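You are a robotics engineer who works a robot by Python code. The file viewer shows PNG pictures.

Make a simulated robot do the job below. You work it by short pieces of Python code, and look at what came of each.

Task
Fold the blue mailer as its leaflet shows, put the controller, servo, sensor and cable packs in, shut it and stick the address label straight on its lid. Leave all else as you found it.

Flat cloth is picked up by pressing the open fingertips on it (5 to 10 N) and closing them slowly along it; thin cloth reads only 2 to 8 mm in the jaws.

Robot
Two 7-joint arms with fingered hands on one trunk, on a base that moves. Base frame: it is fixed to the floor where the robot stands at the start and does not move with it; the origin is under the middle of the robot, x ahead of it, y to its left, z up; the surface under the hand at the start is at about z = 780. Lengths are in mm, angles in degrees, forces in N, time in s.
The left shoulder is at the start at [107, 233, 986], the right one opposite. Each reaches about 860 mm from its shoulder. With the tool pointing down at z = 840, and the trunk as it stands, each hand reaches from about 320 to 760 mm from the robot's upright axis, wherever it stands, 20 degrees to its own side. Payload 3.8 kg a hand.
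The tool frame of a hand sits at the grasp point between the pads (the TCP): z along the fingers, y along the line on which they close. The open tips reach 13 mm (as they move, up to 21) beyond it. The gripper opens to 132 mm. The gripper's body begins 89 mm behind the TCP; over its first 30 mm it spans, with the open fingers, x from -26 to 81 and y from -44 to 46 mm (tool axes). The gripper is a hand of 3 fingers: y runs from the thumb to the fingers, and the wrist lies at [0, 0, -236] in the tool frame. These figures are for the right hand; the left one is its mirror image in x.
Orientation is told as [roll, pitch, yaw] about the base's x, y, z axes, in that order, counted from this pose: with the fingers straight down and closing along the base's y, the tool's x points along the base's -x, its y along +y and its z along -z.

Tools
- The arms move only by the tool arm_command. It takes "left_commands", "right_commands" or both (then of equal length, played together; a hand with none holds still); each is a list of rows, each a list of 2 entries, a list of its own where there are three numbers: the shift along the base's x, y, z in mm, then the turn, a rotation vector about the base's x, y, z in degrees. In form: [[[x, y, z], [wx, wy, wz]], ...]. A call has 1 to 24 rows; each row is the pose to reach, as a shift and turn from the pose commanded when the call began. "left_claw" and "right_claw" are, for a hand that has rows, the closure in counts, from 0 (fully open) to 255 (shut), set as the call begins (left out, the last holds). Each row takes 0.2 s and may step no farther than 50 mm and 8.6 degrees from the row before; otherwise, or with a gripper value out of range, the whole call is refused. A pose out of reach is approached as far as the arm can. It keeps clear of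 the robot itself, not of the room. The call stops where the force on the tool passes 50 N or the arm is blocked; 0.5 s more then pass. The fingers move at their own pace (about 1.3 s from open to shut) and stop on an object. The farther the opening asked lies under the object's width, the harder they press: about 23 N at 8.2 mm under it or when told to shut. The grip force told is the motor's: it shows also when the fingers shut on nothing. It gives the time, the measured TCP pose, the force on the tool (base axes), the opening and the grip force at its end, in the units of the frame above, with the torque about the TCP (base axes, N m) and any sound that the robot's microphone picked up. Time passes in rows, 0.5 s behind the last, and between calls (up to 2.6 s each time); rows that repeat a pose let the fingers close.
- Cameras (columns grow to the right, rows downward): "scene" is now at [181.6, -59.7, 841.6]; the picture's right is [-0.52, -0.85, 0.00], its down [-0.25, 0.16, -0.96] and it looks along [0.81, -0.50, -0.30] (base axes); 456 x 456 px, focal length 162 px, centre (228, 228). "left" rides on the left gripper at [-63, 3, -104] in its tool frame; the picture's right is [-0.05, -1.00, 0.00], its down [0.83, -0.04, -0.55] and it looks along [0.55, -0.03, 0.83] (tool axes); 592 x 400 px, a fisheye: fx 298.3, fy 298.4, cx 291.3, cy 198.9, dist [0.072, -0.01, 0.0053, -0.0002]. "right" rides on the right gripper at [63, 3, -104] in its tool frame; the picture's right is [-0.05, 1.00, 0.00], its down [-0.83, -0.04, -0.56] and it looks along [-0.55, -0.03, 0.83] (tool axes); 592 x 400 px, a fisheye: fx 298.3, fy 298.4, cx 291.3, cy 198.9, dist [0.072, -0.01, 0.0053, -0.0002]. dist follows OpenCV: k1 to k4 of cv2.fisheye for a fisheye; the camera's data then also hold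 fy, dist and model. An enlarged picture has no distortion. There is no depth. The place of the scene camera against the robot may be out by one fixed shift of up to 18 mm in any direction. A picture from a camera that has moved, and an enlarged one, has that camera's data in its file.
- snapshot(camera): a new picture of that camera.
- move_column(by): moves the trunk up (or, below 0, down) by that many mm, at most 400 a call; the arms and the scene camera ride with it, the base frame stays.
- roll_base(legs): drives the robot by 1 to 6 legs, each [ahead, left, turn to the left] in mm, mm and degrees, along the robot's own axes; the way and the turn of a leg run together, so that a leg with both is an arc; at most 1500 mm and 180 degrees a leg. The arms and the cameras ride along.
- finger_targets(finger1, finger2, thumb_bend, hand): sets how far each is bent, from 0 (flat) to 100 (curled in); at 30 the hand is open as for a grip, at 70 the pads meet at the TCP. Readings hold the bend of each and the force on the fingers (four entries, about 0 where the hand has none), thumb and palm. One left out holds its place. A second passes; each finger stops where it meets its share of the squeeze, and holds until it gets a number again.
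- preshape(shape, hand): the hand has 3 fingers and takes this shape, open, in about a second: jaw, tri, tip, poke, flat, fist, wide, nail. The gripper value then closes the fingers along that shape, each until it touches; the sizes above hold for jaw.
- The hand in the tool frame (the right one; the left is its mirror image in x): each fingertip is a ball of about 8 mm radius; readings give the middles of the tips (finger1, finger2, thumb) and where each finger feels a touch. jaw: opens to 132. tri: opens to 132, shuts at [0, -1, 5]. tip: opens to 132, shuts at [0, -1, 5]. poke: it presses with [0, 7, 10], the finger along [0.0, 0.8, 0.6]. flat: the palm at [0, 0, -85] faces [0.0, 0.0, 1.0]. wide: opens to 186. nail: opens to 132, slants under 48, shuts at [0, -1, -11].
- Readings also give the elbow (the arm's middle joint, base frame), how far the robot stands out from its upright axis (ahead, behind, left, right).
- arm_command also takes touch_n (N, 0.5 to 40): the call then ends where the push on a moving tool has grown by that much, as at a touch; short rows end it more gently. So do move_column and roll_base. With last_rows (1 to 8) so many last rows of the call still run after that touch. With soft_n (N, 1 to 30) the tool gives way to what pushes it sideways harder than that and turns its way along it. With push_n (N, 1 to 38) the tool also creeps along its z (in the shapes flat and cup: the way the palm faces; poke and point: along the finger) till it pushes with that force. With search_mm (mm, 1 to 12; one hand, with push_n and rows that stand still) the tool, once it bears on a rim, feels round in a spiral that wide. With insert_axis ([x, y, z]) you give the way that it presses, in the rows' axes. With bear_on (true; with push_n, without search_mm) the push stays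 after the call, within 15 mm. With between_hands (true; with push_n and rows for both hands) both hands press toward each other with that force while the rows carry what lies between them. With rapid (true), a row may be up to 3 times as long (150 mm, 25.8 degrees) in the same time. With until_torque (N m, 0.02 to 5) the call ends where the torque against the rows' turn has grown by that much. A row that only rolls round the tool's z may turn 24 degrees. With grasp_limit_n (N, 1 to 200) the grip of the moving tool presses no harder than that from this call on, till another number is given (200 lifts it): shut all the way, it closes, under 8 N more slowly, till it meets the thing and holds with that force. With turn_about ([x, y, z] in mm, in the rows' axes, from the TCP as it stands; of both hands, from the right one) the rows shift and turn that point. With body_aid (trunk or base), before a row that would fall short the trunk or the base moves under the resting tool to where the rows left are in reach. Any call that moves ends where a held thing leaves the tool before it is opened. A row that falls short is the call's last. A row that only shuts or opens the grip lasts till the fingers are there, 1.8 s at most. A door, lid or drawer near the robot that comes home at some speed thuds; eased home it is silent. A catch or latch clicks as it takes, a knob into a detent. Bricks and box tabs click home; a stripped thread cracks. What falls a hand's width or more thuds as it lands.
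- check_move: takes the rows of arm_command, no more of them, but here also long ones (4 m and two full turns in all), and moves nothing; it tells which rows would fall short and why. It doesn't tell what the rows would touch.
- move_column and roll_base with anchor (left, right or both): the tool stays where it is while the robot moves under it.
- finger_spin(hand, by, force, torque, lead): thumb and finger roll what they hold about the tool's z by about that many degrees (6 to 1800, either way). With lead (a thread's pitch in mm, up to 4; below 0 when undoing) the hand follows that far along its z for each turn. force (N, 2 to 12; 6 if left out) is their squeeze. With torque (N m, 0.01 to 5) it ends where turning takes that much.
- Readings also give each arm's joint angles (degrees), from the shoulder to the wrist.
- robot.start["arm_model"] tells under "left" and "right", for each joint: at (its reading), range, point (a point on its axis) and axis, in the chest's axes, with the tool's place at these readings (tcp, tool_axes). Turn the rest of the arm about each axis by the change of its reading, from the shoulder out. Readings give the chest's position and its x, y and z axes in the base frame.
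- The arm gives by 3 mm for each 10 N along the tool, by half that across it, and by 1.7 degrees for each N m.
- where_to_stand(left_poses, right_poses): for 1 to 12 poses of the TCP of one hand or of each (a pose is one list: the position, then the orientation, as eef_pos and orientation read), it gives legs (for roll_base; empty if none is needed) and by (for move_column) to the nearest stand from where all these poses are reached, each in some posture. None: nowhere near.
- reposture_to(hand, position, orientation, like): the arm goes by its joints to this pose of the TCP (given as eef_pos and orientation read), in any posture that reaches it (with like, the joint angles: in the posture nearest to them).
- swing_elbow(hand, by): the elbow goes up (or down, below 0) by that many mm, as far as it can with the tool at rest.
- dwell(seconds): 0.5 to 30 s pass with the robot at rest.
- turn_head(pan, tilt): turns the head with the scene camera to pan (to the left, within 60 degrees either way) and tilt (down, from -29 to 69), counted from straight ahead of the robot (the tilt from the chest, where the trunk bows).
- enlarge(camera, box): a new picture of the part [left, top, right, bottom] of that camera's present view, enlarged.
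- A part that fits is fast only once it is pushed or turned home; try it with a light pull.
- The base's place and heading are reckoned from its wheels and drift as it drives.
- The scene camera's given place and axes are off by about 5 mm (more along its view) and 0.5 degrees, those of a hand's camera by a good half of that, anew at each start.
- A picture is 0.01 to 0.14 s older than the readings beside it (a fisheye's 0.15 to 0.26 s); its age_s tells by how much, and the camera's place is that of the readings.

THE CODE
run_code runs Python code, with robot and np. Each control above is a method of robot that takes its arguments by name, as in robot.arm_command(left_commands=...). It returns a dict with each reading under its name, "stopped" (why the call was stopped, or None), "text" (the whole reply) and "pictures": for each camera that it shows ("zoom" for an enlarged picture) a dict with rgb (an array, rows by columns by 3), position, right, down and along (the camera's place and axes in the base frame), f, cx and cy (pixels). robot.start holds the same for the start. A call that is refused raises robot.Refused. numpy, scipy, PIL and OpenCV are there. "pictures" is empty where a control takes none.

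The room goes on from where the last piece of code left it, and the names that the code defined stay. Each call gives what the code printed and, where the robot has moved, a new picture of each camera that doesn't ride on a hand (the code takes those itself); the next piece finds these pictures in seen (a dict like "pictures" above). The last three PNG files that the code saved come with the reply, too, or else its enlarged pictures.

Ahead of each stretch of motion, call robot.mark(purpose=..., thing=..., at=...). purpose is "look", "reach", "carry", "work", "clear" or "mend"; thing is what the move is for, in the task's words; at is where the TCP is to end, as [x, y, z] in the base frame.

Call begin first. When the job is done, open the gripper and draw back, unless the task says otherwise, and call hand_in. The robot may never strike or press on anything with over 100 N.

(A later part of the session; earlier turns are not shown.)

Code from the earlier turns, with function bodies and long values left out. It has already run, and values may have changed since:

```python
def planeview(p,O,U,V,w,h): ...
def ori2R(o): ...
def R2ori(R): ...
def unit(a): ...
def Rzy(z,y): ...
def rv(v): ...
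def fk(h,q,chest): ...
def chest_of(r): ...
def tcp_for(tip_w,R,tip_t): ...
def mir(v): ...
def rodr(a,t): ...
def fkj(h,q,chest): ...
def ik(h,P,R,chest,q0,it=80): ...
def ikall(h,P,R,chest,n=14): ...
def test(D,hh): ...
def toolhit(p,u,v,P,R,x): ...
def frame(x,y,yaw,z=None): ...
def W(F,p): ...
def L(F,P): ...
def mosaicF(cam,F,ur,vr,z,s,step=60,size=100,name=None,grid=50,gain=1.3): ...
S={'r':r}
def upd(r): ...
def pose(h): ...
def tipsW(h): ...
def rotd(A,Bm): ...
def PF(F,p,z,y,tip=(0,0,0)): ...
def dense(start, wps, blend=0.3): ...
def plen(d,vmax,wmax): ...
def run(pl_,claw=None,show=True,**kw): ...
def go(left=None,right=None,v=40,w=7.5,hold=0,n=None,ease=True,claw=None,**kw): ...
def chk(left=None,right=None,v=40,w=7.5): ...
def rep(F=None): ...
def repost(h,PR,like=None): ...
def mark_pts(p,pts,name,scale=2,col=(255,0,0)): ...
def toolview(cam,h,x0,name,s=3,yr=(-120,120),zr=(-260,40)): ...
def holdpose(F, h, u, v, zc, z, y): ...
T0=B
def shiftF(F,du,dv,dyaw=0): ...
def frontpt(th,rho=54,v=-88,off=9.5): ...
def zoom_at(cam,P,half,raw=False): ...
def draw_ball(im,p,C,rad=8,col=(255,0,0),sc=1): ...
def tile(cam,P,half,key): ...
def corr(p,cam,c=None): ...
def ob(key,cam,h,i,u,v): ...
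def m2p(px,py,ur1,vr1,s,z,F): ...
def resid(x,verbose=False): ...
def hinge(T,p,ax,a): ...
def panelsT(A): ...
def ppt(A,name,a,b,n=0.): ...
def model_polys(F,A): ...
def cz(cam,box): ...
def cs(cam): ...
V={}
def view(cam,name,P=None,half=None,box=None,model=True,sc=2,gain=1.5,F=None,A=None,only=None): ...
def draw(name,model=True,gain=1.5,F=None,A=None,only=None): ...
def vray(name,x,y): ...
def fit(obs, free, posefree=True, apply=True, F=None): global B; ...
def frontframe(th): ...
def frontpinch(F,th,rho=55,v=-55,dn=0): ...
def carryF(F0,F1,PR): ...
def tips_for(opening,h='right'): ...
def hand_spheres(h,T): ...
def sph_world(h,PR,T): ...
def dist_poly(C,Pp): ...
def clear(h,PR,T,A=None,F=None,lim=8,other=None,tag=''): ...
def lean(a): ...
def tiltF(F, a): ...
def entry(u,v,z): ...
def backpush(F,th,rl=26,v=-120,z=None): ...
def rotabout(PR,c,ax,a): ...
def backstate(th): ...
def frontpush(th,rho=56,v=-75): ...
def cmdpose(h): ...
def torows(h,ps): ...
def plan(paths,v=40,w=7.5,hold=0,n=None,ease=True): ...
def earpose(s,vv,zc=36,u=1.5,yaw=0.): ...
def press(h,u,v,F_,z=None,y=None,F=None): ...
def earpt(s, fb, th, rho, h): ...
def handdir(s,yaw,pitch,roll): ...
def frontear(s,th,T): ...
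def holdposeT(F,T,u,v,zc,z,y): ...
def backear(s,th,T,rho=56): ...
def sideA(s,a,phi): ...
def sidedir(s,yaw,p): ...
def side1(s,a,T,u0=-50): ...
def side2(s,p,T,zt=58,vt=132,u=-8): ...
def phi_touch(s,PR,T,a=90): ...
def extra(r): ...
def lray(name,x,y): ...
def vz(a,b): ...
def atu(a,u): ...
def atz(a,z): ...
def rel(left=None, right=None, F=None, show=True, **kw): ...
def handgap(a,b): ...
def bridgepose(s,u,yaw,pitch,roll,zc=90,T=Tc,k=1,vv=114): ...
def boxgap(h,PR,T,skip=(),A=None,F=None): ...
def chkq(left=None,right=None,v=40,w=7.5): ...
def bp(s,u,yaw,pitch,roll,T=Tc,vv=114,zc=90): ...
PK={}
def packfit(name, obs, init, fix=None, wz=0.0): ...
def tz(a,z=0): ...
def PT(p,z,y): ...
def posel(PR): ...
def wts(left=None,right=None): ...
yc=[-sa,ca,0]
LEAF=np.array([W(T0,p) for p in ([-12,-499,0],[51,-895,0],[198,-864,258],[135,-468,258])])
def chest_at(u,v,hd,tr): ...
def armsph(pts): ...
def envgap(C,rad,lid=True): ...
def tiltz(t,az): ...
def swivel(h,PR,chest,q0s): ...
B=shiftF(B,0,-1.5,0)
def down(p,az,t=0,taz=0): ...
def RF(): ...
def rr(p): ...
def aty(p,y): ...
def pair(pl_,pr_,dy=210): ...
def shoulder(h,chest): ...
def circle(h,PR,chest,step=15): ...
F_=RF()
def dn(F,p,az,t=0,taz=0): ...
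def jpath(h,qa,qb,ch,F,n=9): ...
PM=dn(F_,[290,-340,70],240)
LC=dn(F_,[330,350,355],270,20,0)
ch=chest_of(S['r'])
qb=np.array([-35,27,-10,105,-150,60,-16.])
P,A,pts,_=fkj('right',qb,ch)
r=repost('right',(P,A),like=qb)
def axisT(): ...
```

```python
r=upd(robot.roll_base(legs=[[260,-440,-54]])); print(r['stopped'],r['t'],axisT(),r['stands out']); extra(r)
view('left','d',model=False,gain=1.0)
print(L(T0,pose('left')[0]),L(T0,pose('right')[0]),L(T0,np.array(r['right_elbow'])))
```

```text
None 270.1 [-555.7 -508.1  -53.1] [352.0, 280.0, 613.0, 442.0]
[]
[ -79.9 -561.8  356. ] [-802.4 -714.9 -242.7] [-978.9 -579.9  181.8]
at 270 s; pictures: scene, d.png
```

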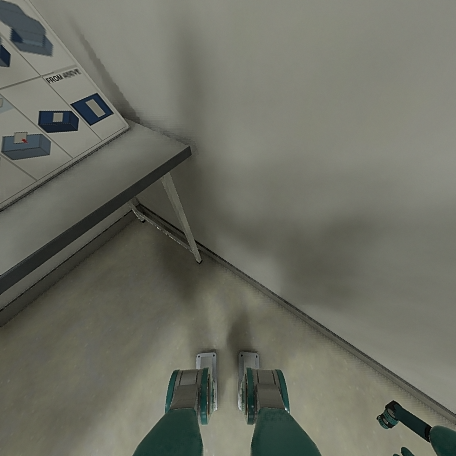

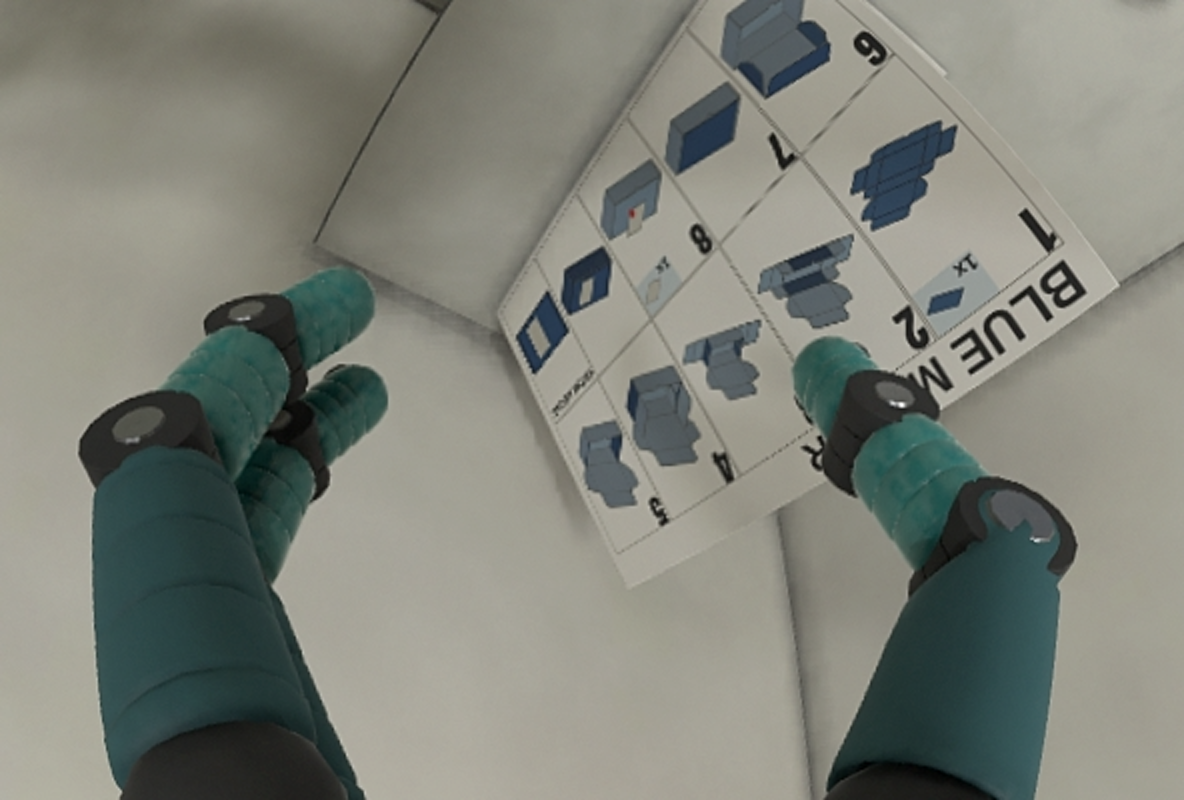

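```python
view('scene','c',model=False,gain=1.2)
print('left cam: corner',tz(('d',314,241)),'edge',tz(('d',450,5)),'leaf BR',tz(('d',497,316)),'TL',tz(('d',1119,286),258),'TR',tz(('d',628,588),258),'bottom',tz(('d',697,3)))
print('scene: corner',tz(('c',381,293)),'edge',tz(('c',2,553)),'leaf BR',tz(('c',260,254)),'skirt',tz(('c',600,640),-780),tz(('c',880,850),-780))
```

```text
left cam: corner [-132.4 -917.8    0. ] edge [-136.8 -651.7    0. ] leaf BR [  64.2 -893.     0. ] TL [ 137.2 -443.6  258. ] TR [ 215.8 -866.8  258. ] bottom [  -6.2 -543.1    0. ]
scene: corner [-127.4 -924.3    0. ] edge [-138.1 -517.     0. ] leaf BR [  81.9 -891.4    0. ] skirt [-725.5 -940.5 -780. ] [-1352.   -929.1  -780. ]
at 270 s; pictures: c.png
```

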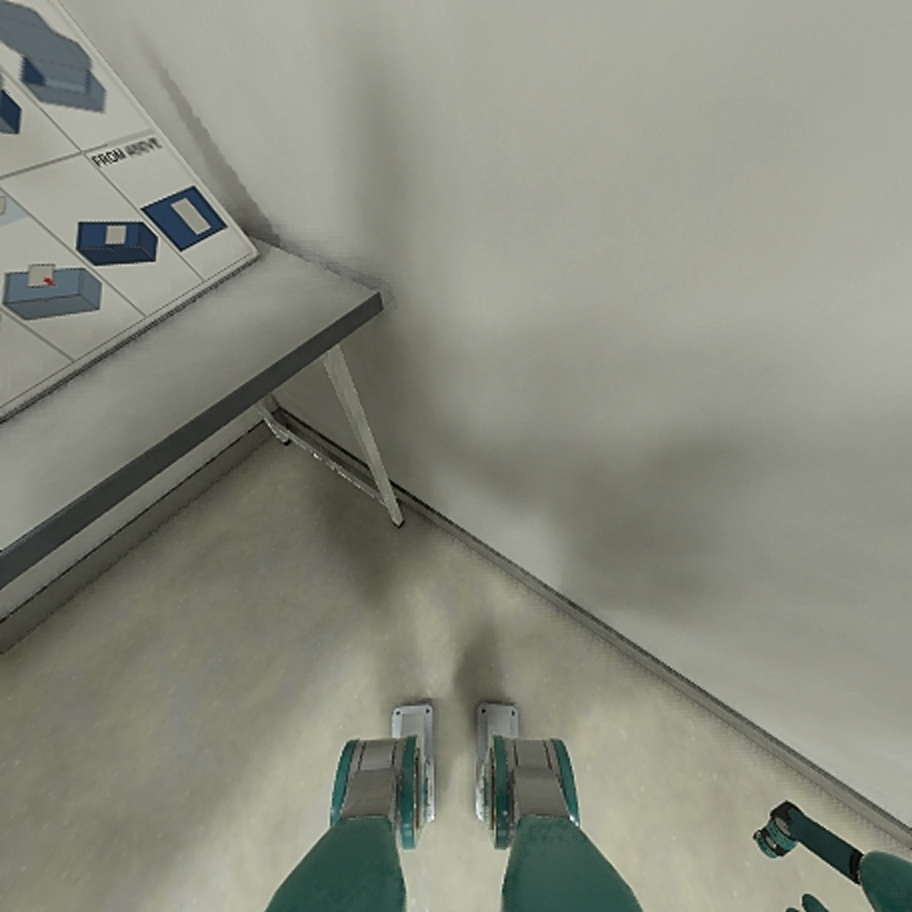

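```python
def rereg(c,d,dyaw):
    # the table frame appears turned by dyaw about table point c and shifted by d
    global T0,B,LEAF
    Tn=(W(T0,[c[0]+d[0],c[1]+d[1],0])-rv([0,0,dyaw])@T0[1]@np.array([c[0],c[1],0.]),rv([0,0,dyaw])@T0[1])
    B=carryF(T0,Tn,B); T0=Tn
    LEAF=np.array([W(T0,p) for p in ([-12,-499,0],[58,-915,0],[208,-892,258],[137,-468,258])])
rereg((-137,-500),(-1.5,24),1.1)
def axisT():
    x,y,h=S['r']['robot x, y, heading']; return np.r_[L(T0,np.array([x,y,780.]))[:2],h-np.degrees(np.arctan2(T0[1][1,0],T0[1][0,0]))]
def legto(u,v,hd,fr=None):
    a=axisT() if fr is None else fr; th=np.radians(hd-a[2]); d=(rv([0,0,-a[2]-np.degrees(th)/2])@np.array([u-a[0],v-a[1],0]))[:2]
    if abs(th)>1e-3: d=d*(th/2)/np.sin(th/2)
    return [round(float(d[0]),1),round(float(d[1]),1),round(float(np.degrees(th)),1)]
print(axisT(),legto(-288,-590,-54))
for t,taz in ((15,-56),(18,-45)): print(circle('left',PT([415,-834,14],tiltz(t,taz),yc),chest_at(-288,-590,-54,200)))
r=upd(robot.roll_base(legs=[legto(-288,-590,-54)])); print(r['stopped'],r['t'],axisT()); extra(r)
view('left','d',model=False,gain=1.0)
print(L(T0,pose('left')[0]),L(T0,pose('right')[0]),L(T0,np.array(r['left_elbow'])))
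```

```text
[-554.8 -524.1  -54.2] [209.8, 177.4, 0.2]
(584, [52, 64, 74, 80, 83, 74, 58, 38, 16, -6, -27, -38, -32, -39, -55])
(571, [48, 61, 71, 78, 83, 82, 63, 40, 16, -10, -35, -42, -35, -38, -56])
None 272.6 [-294.  -592.6  -53.7]
[]
[ 186.3 -651.   356.8] [-539.3 -795.3 -242.4] [ 147.1 -286.8  541.4]
at 273 s; pictures: scene, d.png
```

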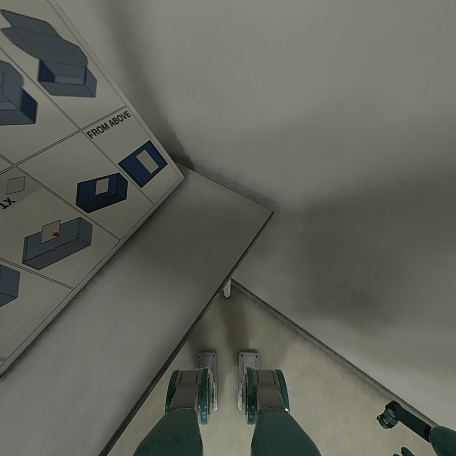

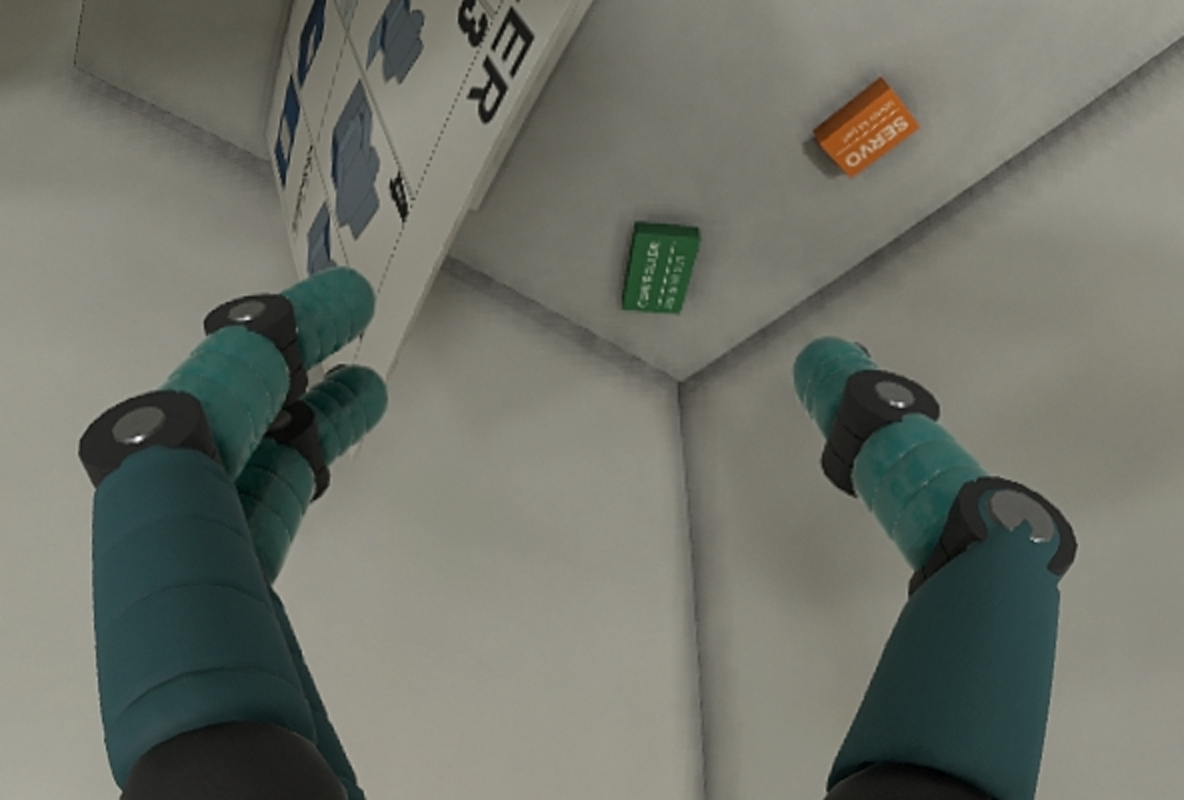

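```python
view('left','a',box=[295,98,365,168],model=False,gain=1.3)
view('left','b',box=[398,28,468,98],model=False,gain=1.3)
print('corner',tz(('d',679,381)),'front corner',tz(('d',75,66)),'back edge',tz(('d',1180,38)),'leaf top',tz(('d',592,2),258),tz(('d',355,452),258))
```

```text
corner [ 550.6 -941.3    0. ] front corner [-133.5 -946.5    0. ] back edge [ 551.5 -332.3    0. ] leaf top [ 160.7 -620.4  258. ] [ 202.2 -890.2  258. ]
at 273 s; pictures: a.png, b.png
```

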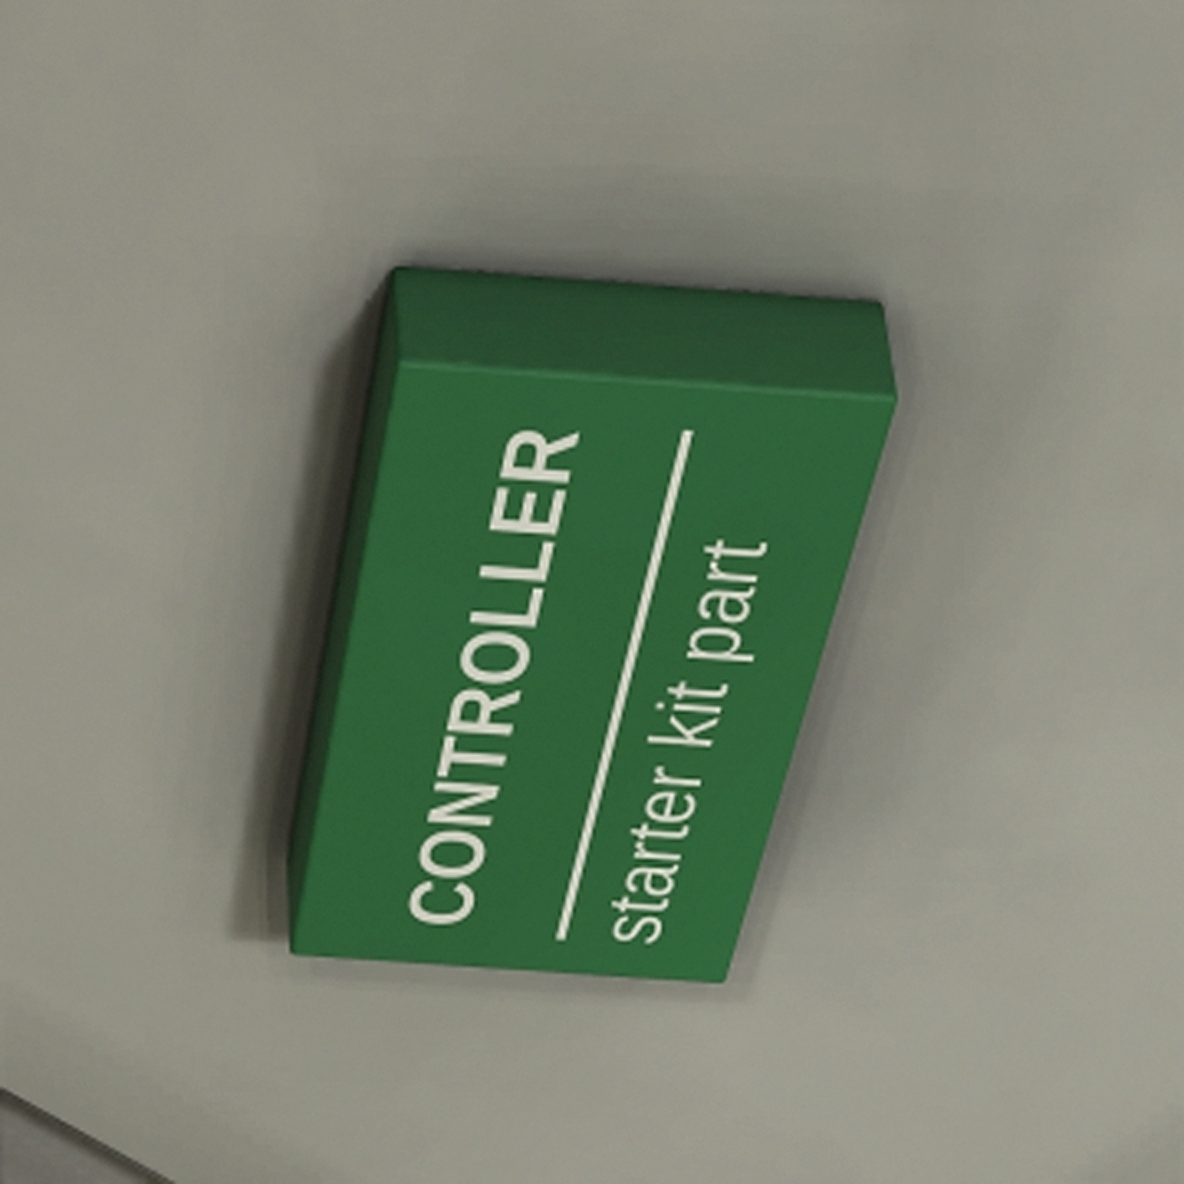

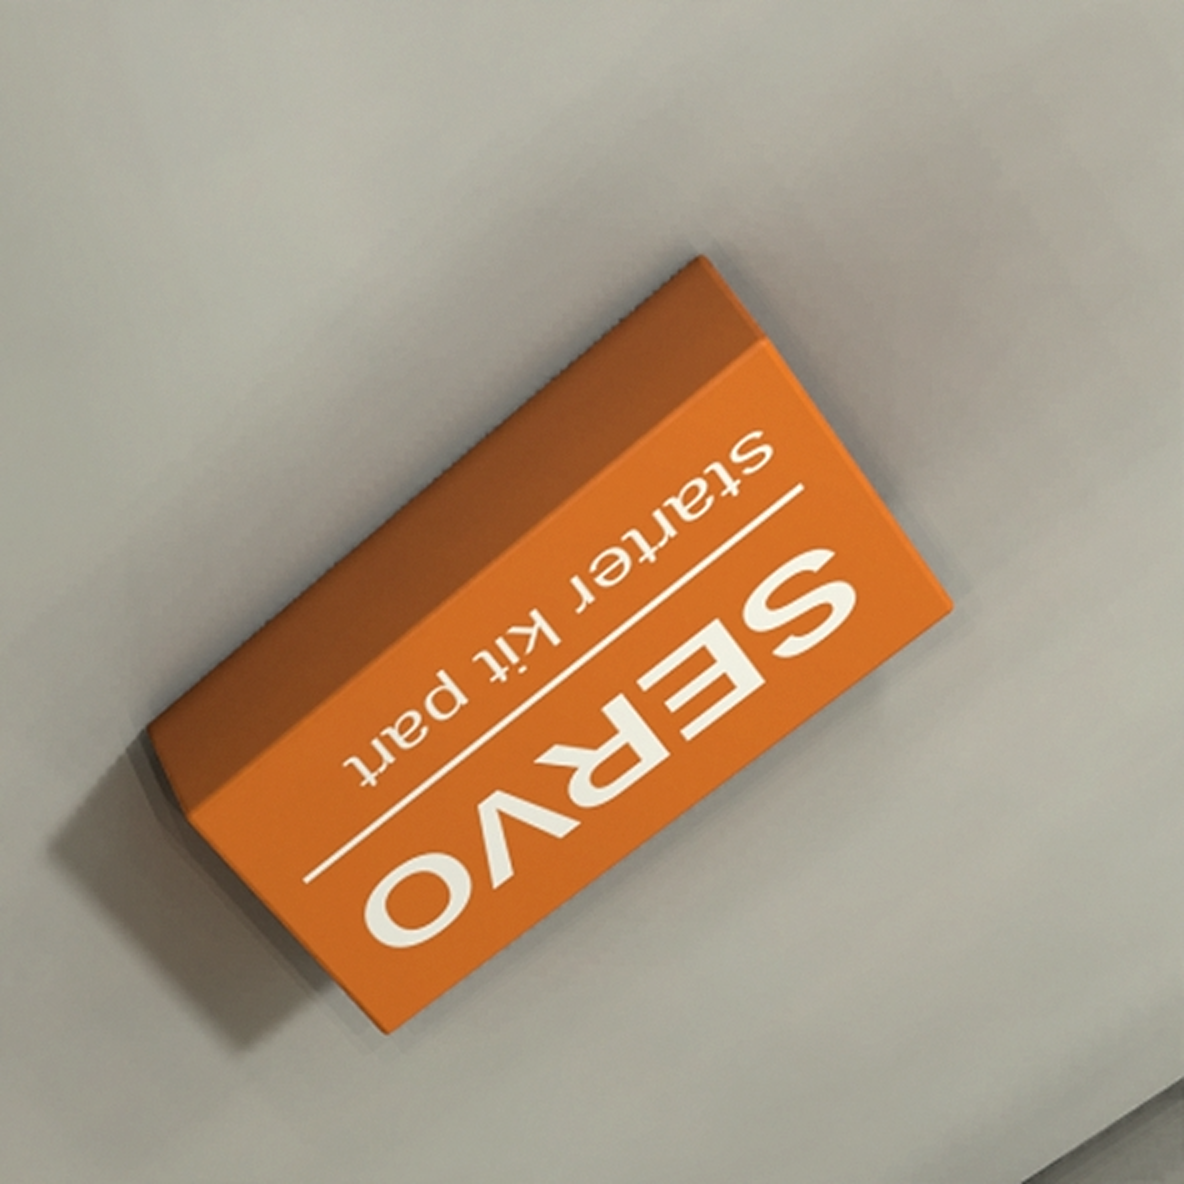

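```python
packfit('CTRL',[('a',401,362,-1,-1,1),('a',897,398,-1,1,1),('a',725,983,1,1,1),('a',292,953,1,-1,1),('a',395,267,-1,-1,0),('a',882,302,-1,1,0)],[415,-834,-56,100,60,16])
packfit('SERVO',[('b',189,818,-1,-1,1),('b',765,338,-1,1,1),('b',954,608,1,1,1),('b',386,1036,1,-1,1),('b',146,727,-1,-1,0),('b',702,254,-1,1,0)],[432,-607,0,45,70,21])
def grasp(pk,az,t,h='left',zb=9.5,op=70,along=0.):
    # az: heading of the hand (camera behind), y is 90 deg to its right for the left hand; lower finger and thumb level at ball height zb
    T=tips_for(op,h); yaz=np.radians(az-90 if h=='left' else az+90)
    return holdposeT(T0,T,pk[0]+along*np.cos(np.radians(az)),pk[1]+along*np.sin(np.radians(az)),zb,tiltz(t,az),[np.cos(yaz),np.sin(yaz),0])
pk=PK['CTRL']; G=grasp(pk,pk[2],14,along=-12,op=56); T=tips_for(80,'left')
print(L(T0,G[0]+T@G[1].T).round(0)); ch=chest_of(S['r']); print(circle('left',G,ch), L(T0,shoulder('left',ch)))
G1=(G[0]+T0[1]@np.array([-50,55,260]),G[1]); G2=(G[0]+T0[1]@np.array([-10,12,70]),G[1])
print(chkq(left=[G1,G2,G]))
for p in (G1,G2): print(circle('left',p,ch), envgap(*sph_world('left',p,T)[1:]))
```

```text
CTRL [ 409.3 -828.9  -55.7   94.7   57.1   17.3] res [0.1 0.1 0.1 0.1 0.1 0.1]
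SERVO [ 426.5 -609.    -0.3   45.2   69.3   21.3] res [0.2 0.1 0.  0.1 0.1 0.1]
[[ 359. -842.   10.]
 [ 372. -861.   16.]
 [ 446. -796.    9.]]
(586, [54, 66, 75, 81, 84, 76, 59, 40, 19, -3, -22, -31, -33, -44, -57]) [ -89.3 -459.1  398.8]
14 rows; every row is in reach
(505, [188, 188, 188, 188, 188, 187, 170, 149, 121, 93, 61, 29, 5, -15, -38]) (106, 'leaf')
(557, [105, 116, 123, 128, 131, 121, 103, 78, 50, 21, -7, -30, -32, -39, -58]) (93, 'rwall')
at 273 s; pictures: scene
```

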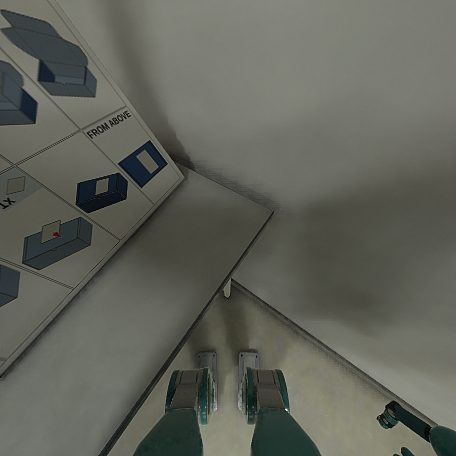

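```python
def armgap(h='left'):
    ch=chest_of(S['r']); pts=fkj(h,np.array(S['r'][h+'_joint angles']),ch)[2]; sh,el,wr=pts[1],pts[3],pts[5]; e=unit(wr-sh); d=el-sh; d=d-e*(d@e); up=unit(np.array([0,0,1.])-e*e[2])
    print('elbow',L(T0,el).round(),'swivel',round(np.degrees(np.arccos(unit(d)@up))),'gap',envgap(*armsph(pts)),'trunk',S['r']['trunk travel left (down, up)'])
r=go(left=[G1,G2],claw={'left':95}); armgap()
view('left','a',model=False,gain=1.3)
```

```text
t 275.5 stopped: None
 left tcp [ 418.3 -830.9   83.1] z [0.09, -0.22, -0.97] y [-0.84, -0.55, 0.05] F [-0.  -0.6  0.1] open 81.8 ff [0.0, 0.0, 0.1, 0.0, 0.1, 0.0]
      tips [[371.7, -848.9, 78.0], [384.4, -867.9, 82.9], [460.5, -804.1, 77.0]] q [60, 64, -51, 67, 80, -71, -78]
 right tcp [-515.2 -797.  -242.4] z [0.08, 0.14, -0.99] y [-0.79, 0.61, 0.02] F [-0.2  0.3 -0.6] open 29.8 ff [0.0, 0.0, 0.1, 0.1, 0.1, 0.1]
      tips [[-539.9, -792.5, -248.5], [-526.0, -772.8, -245.1], [-495.8, -809.8, -246.4]] q [-35, 28, -12, 104, -150, 59, -14]
elbow [ 232. -499.  344.] swivel 95 gap (44, 'leaf') trunk [-479.0, 2.0]
at 275 s; pictures: scene, a.png
```

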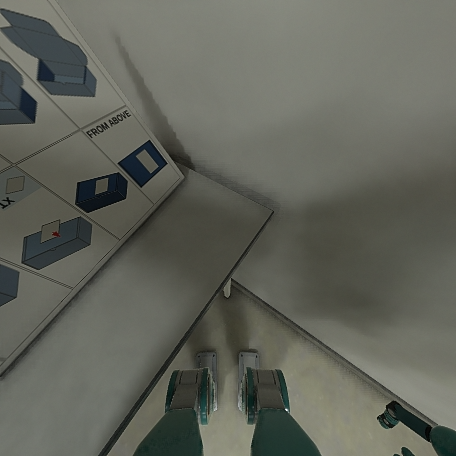

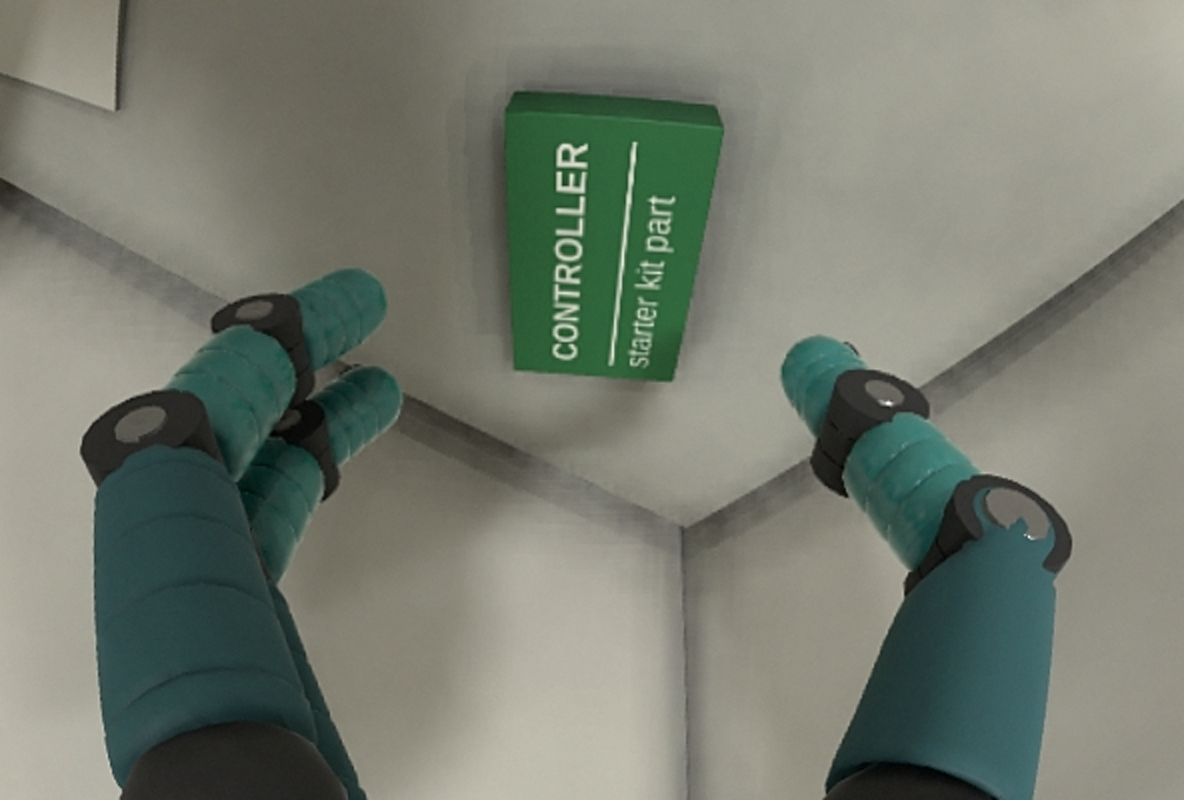

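```python
packfit('CTRL',[('a',505,110,-1,-1,1),('a',724,127,-1,1,1),('a',673,381,1,1,1),('a',514,370,1,-1,1),('a',515,92,-1,-1,0),('a',716,106,-1,1,0)],PK['CTRL'],fix=[0,0,0,0.1,0.1,0.1])
r=upd(robot.swing_elbow(hand='left',by=80)); armgap()
pk=PK['CTRL']; G=grasp(pk,pk[2],13,along=-10,op=56,zb=11)
r=go(left=[G],v=25,show=False); rep(T0); armgap()
view('left','a',model=False,gain=1.3)
```

```text
CTRL [ 406.8 -829.5  -55.7   94.6   57.    16.2] res [0.2 0.1 0.2 0.2 0.3 0.1]
elbow [ 237. -517.  423.] swivel 65 gap (107, 'leaf') trunk [-479.0, 2.0]
t 278.3 stopped: None
 left tcp [ 403.8 -824.1   17.8] z [0.09, -0.2, -0.98] y [-0.83, -0.56, 0.04] F [0.3 0.4 1.4] open 81.8 ff [0.0, 0.1, 0.0, 0.0, 0.0, 0.0]
      tips [[357.4, -842.8, 12.7], [370.5, -861.7, 17.0], [445.4, -796.4, 12.0]] q [76, 59, -92, 53, 106, -52, -85]
 right tcp [-539.2 -795.6 -242.4] z [0.08, 0.14, -0.99] y [-0.8, 0.6, 0.02] F [0.9 0.1 0.1] open 29.8 ff [0.1, 0.0, 0.1, 0.0, 0.1, 0.1]
      tips [[-563.9, -791.6, -248.5], [-550.4, -771.6, -245.1], [-519.6, -808.1, -246.4]] q [-35, 28, -12, 103, -150, 59, -15]
elbow [ 227. -554.  372.] swivel 65 gap (65, 'leaf') trunk [-479.0, 2.0]
at 278 s; pictures: scene, a.png
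```

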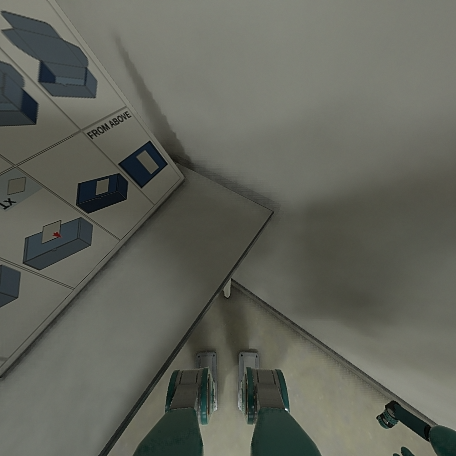

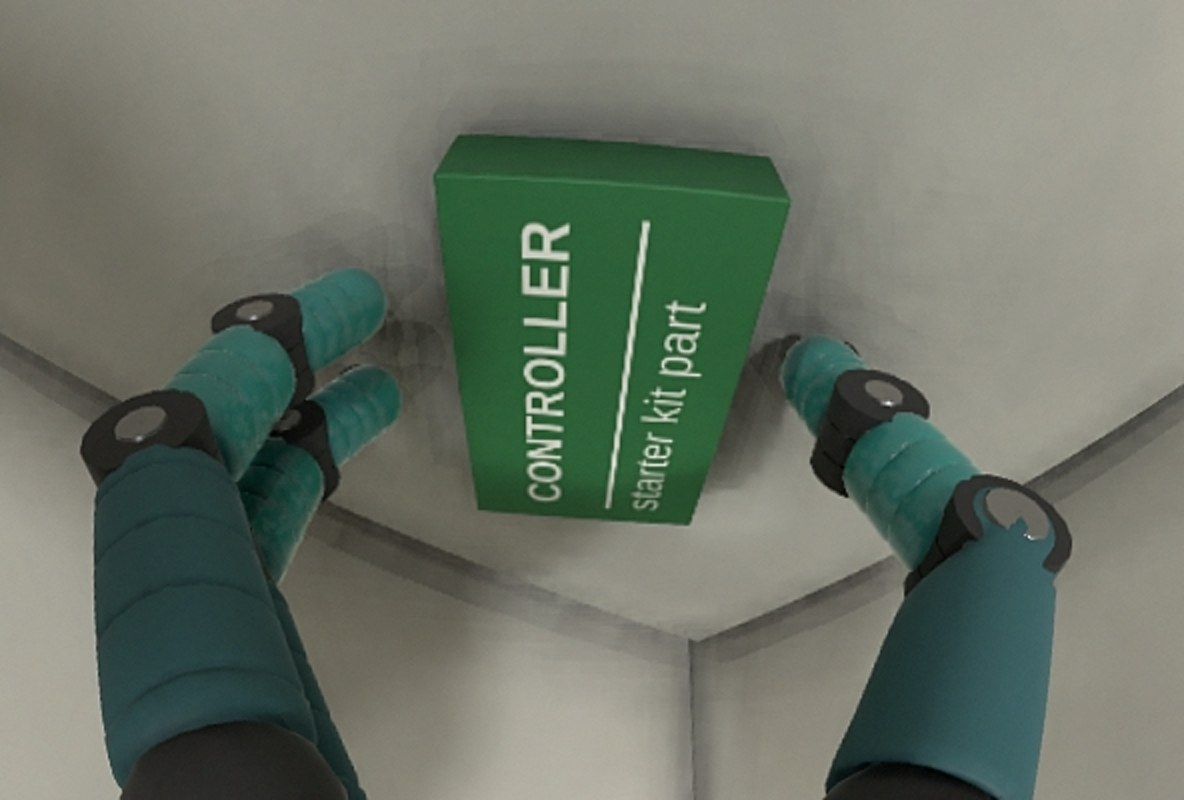

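```python
robot.mark(purpose='carry',thing='controller pack',at=W(B,[20,-33,20]).round(0).tolist())
r=rel(left=[([0,0,-1.2],[0,0,0])]*2,F=T0,left_claw=200,grasp_limit_n=15,show=False); rep(T0)
if 48<r['left_opening']<62 and r['left_finger_force']>8:
    GRIP=pose('left'); 
    r=go(left=[(G[0]+T0[1]@np.array([-6,8,60]),G[1])],v=25,show=False); rep(T0); armgap()
view('left','a',model=False,gain=1.3)
```

```text
t 279.2 stopped: None
 left tcp [ 403.3 -824.    18.3] z [0.09, -0.2, -0.98] y [-0.83, -0.56, 0.04] F [0.2 0.5 0.3] open 53.2 ff [1.1, 1.5, 0.1, 0.0, 2.7, 0.1]
      tips [[368.9, -834.1, 12.0], [381.7, -854.1, 16.4], [435.2, -803.6, 10.9]] q [76, 59, -92, 54, 106, -52, -85]
 right tcp [-539.4 -795.3 -242.5] z [0.08, 0.14, -0.99] y [-0.8, 0.6, 0.02] F [-0.  -0.3 -0.3] open 29.8 ff [0.1, 0.0, 0.0, 0.0, 0.0, 0.1]
      tips [[-564.1, -791.3, -248.6], [-550.6, -771.4, -245.2], [-519.7, -807.9, -246.5]] q [-35, 28, -12, 103, -150, 59, -15]
t 280.5 stopped: None
 left tcp [ 398.1 -818.7   76. ] z [0.09, -0.2, -0.98] y [-0.83, -0.56, 0.04] F [ 0.2 -0.1 -0.3] open 51.7 ff [7.2, 7.2, 0.0, 0.1, 14.3, 0.2]
      tips [[364.2, -828.3, 69.9], [378.7, -847.4, 74.5], [428.0, -799.4, 70.8]] q [82, 66, -94, 63, 106, -55, -80]
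 right tcp [-539.4 -795.2 -242.5] z [0.08, 0.14, -0.99] y [-0.8, 0.6, 0.02] F [0.  0.9 0.2] open 29.8 ff [0.0, 0.0, 0.0, 0.1, 0.0, 0.0]
      tips [[-564.1, -791.2, -248.6], [-550.5, -771.3, -245.2], [-519.7, -807.8, -246.5]] q [-35, 28, -12, 103, -150, 59, -15]
elbow [ 235. -531.  414.] swivel 65 gap (100, 'leaf') trunk [-479.0, 2.0]
at 280 s; pictures: scene, a.png
```

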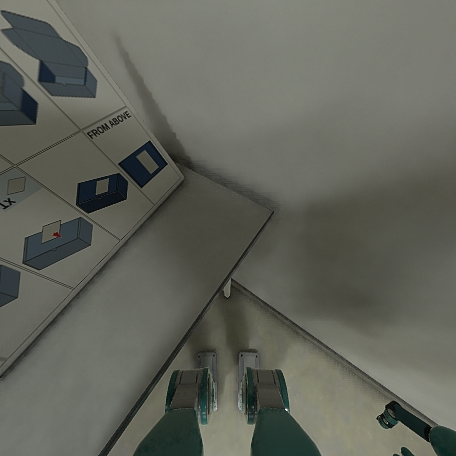

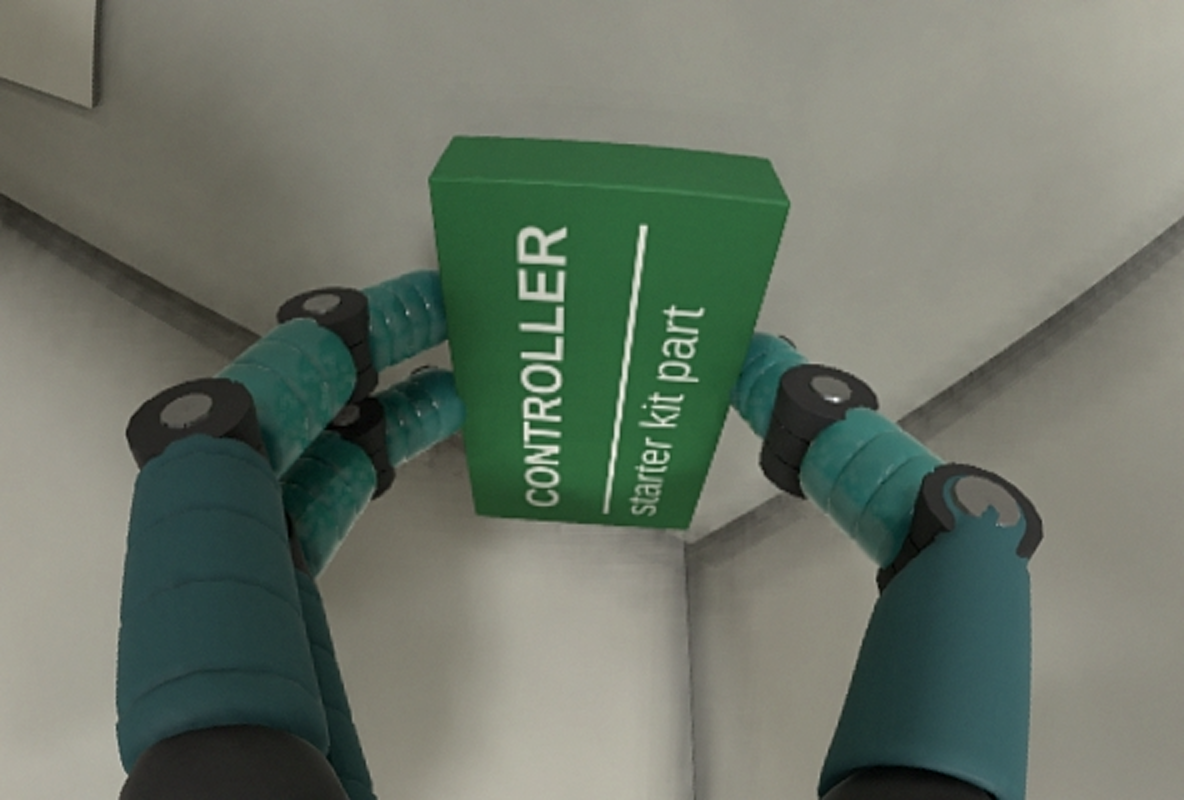

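```python
def packframe(pk): return (W(T0,[pk[0],pk[1],0]),T0[1]@rv([0,0,pk[2]]))
def placepose(grip,pkF,u,v,z,yaw=0,F=None):
    F=F or B; return carryF(pkF,(W(F,[u,v,z]),F[1]@rv([0,0,yaw])),grip)
HELD=(GRIP,packframe(PK['CTRL']))
F_=RF(); C1=(G[0]+T0[1]@np.array([-50,70,270]),G[1]); C2=(W(F_,[200,430,345]),G[1])
print(chkq(left=[C1,C2]))
r=go(left=[C1,C2],show=False); rep(T0); armgap()
if not r['stopped']:
    r=upd(robot.roll_base(legs=[legto(-305,-450,-10)])); print(r['stopped'],r['t'],axisT()); rep(T0)
    r=upd(robot.turn_head(pan=58,tilt=22))
    view('left','a',model=True,gain=1.3)
    view('scene','c',P=[0,0,100],half=220,model=True,gain=1.3)
```

```text
15 rows; every row is in reach
t 283.9 stopped: None
 left tcp [ 169.3 -497.5  343.3] z [0.09, -0.21, -0.97] y [-0.83, -0.56, 0.05] F [ 0.7  0.3 -0.2] open 51.6 ff [7.0, 7.1, 0.1, 0.0, 14.2, 0.0]
      tips [[135.3, -507.2, 337.4], [149.9, -526.2, 342.1], [199.1, -478.2, 337.9]] q [114, 143, -78, 137, 118, -95, -71]
 right tcp [-539.4 -795.  -242.6] z [0.08, 0.14, -0.99] y [-0.8, 0.6, 0.02] F [ 0.4 -0.3  0.3] open 29.8 ff [0.0, 0.0, 0.1, 0.1, 0.0, 0.0]
      tips [[-564.2, -791.0, -248.7], [-550.6, -771.1, -245.3], [-519.8, -807.5, -246.6]] q [-35, 28, -12, 104, -150, 59, -15]
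elbow [  53. -187.  467.] swivel 102 gap (147, 'lid') trunk [-479.0, 2.0]
None 286.5 [-303.  -446.9   -9.9]
t 286.5 stopped: None
 left tcp [-34.1 -62.5 345.4] z [0.2, -0.09, -0.98] y [-0.2, -0.98, 0.05] F [-0.2 -0.6 -1.6] open 51.1 ff [6.8, 7.1, 0.0, 0.0, 14.0, 0.0]
      tips [[-51.9, -93.1, 339.5], [-28.2, -96.7, 344.1], [-26.0, -28.0, 340.0]] q [114, 143, -78, 137, 118, -96, -70]
 right tcp [-337.4 -767.6 -242.2] z [-0.04, 0.16, -0.99] y [-0.99, -0.13, 0.02] F [-0.  -0.7 -0.7] open 29.8 ff [0.0, 0.0, 0.0, 0.0, 0.1, 0.0]
      tips [[-358.0, -781.9, -248.3], [-362.1, -758.2, -244.9], [-314.6, -763.0, -246.2]] q [-35, 28, -12, 104, -150, 59, -14]
at 288 s; pictures: scene, a.png, c.png
```

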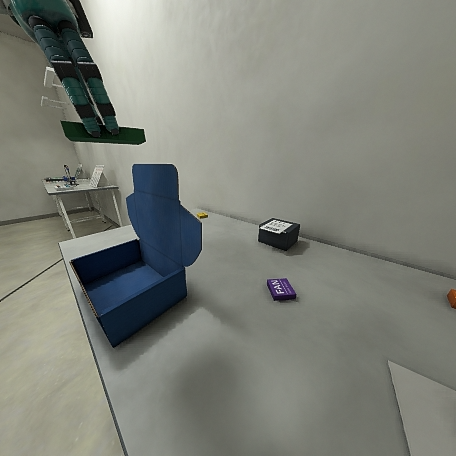

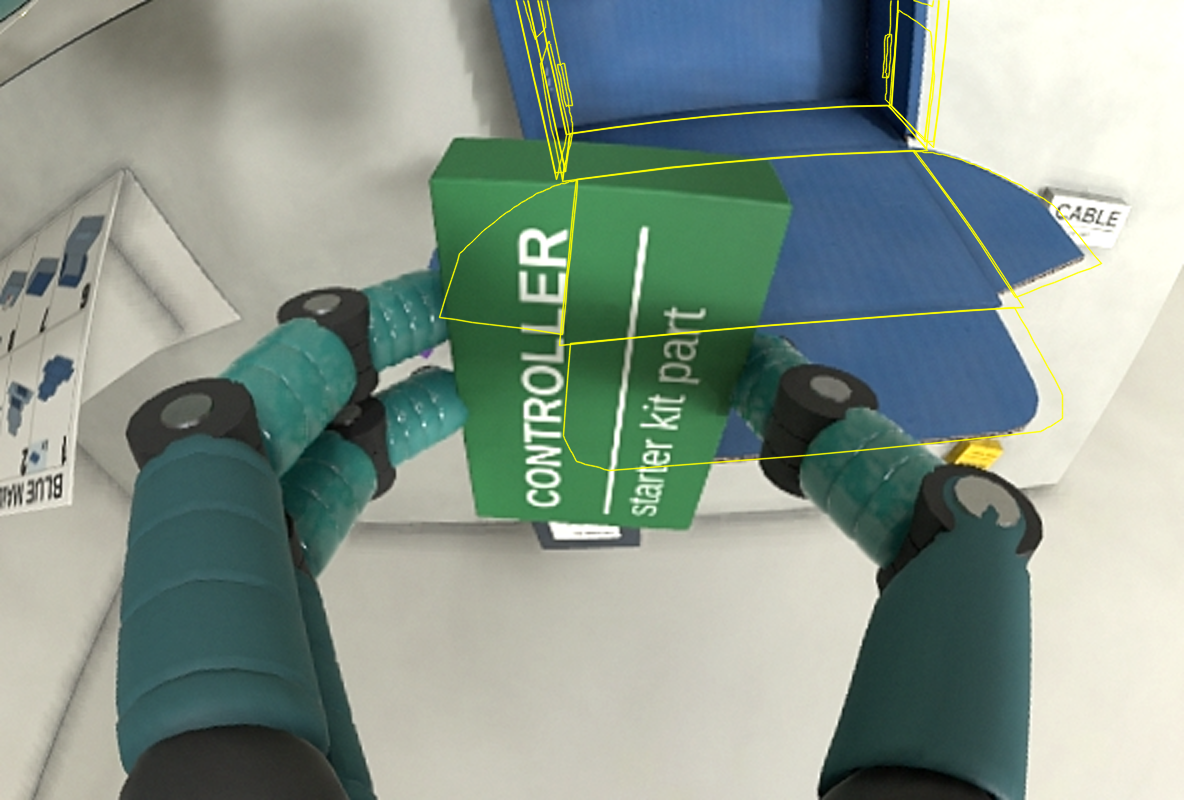

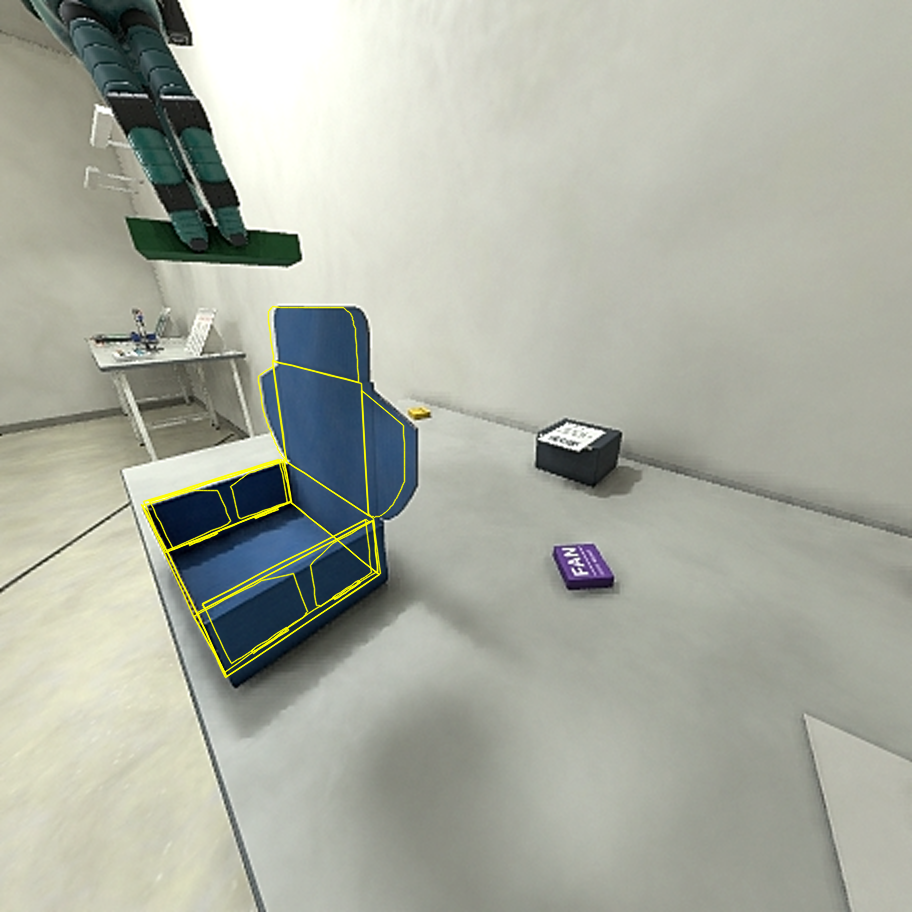

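```python
view('scene','c',P=[0,0,40],half=130,model=False,gain=1.5)
view('left','a',box=[400,0,560,160],model=False,gain=1.4)
view('left','b',box=[220,0,320,100],model=False,gain=1.4)
```

```text
at 288 s; pictures: c.png, a.png, b.png
```

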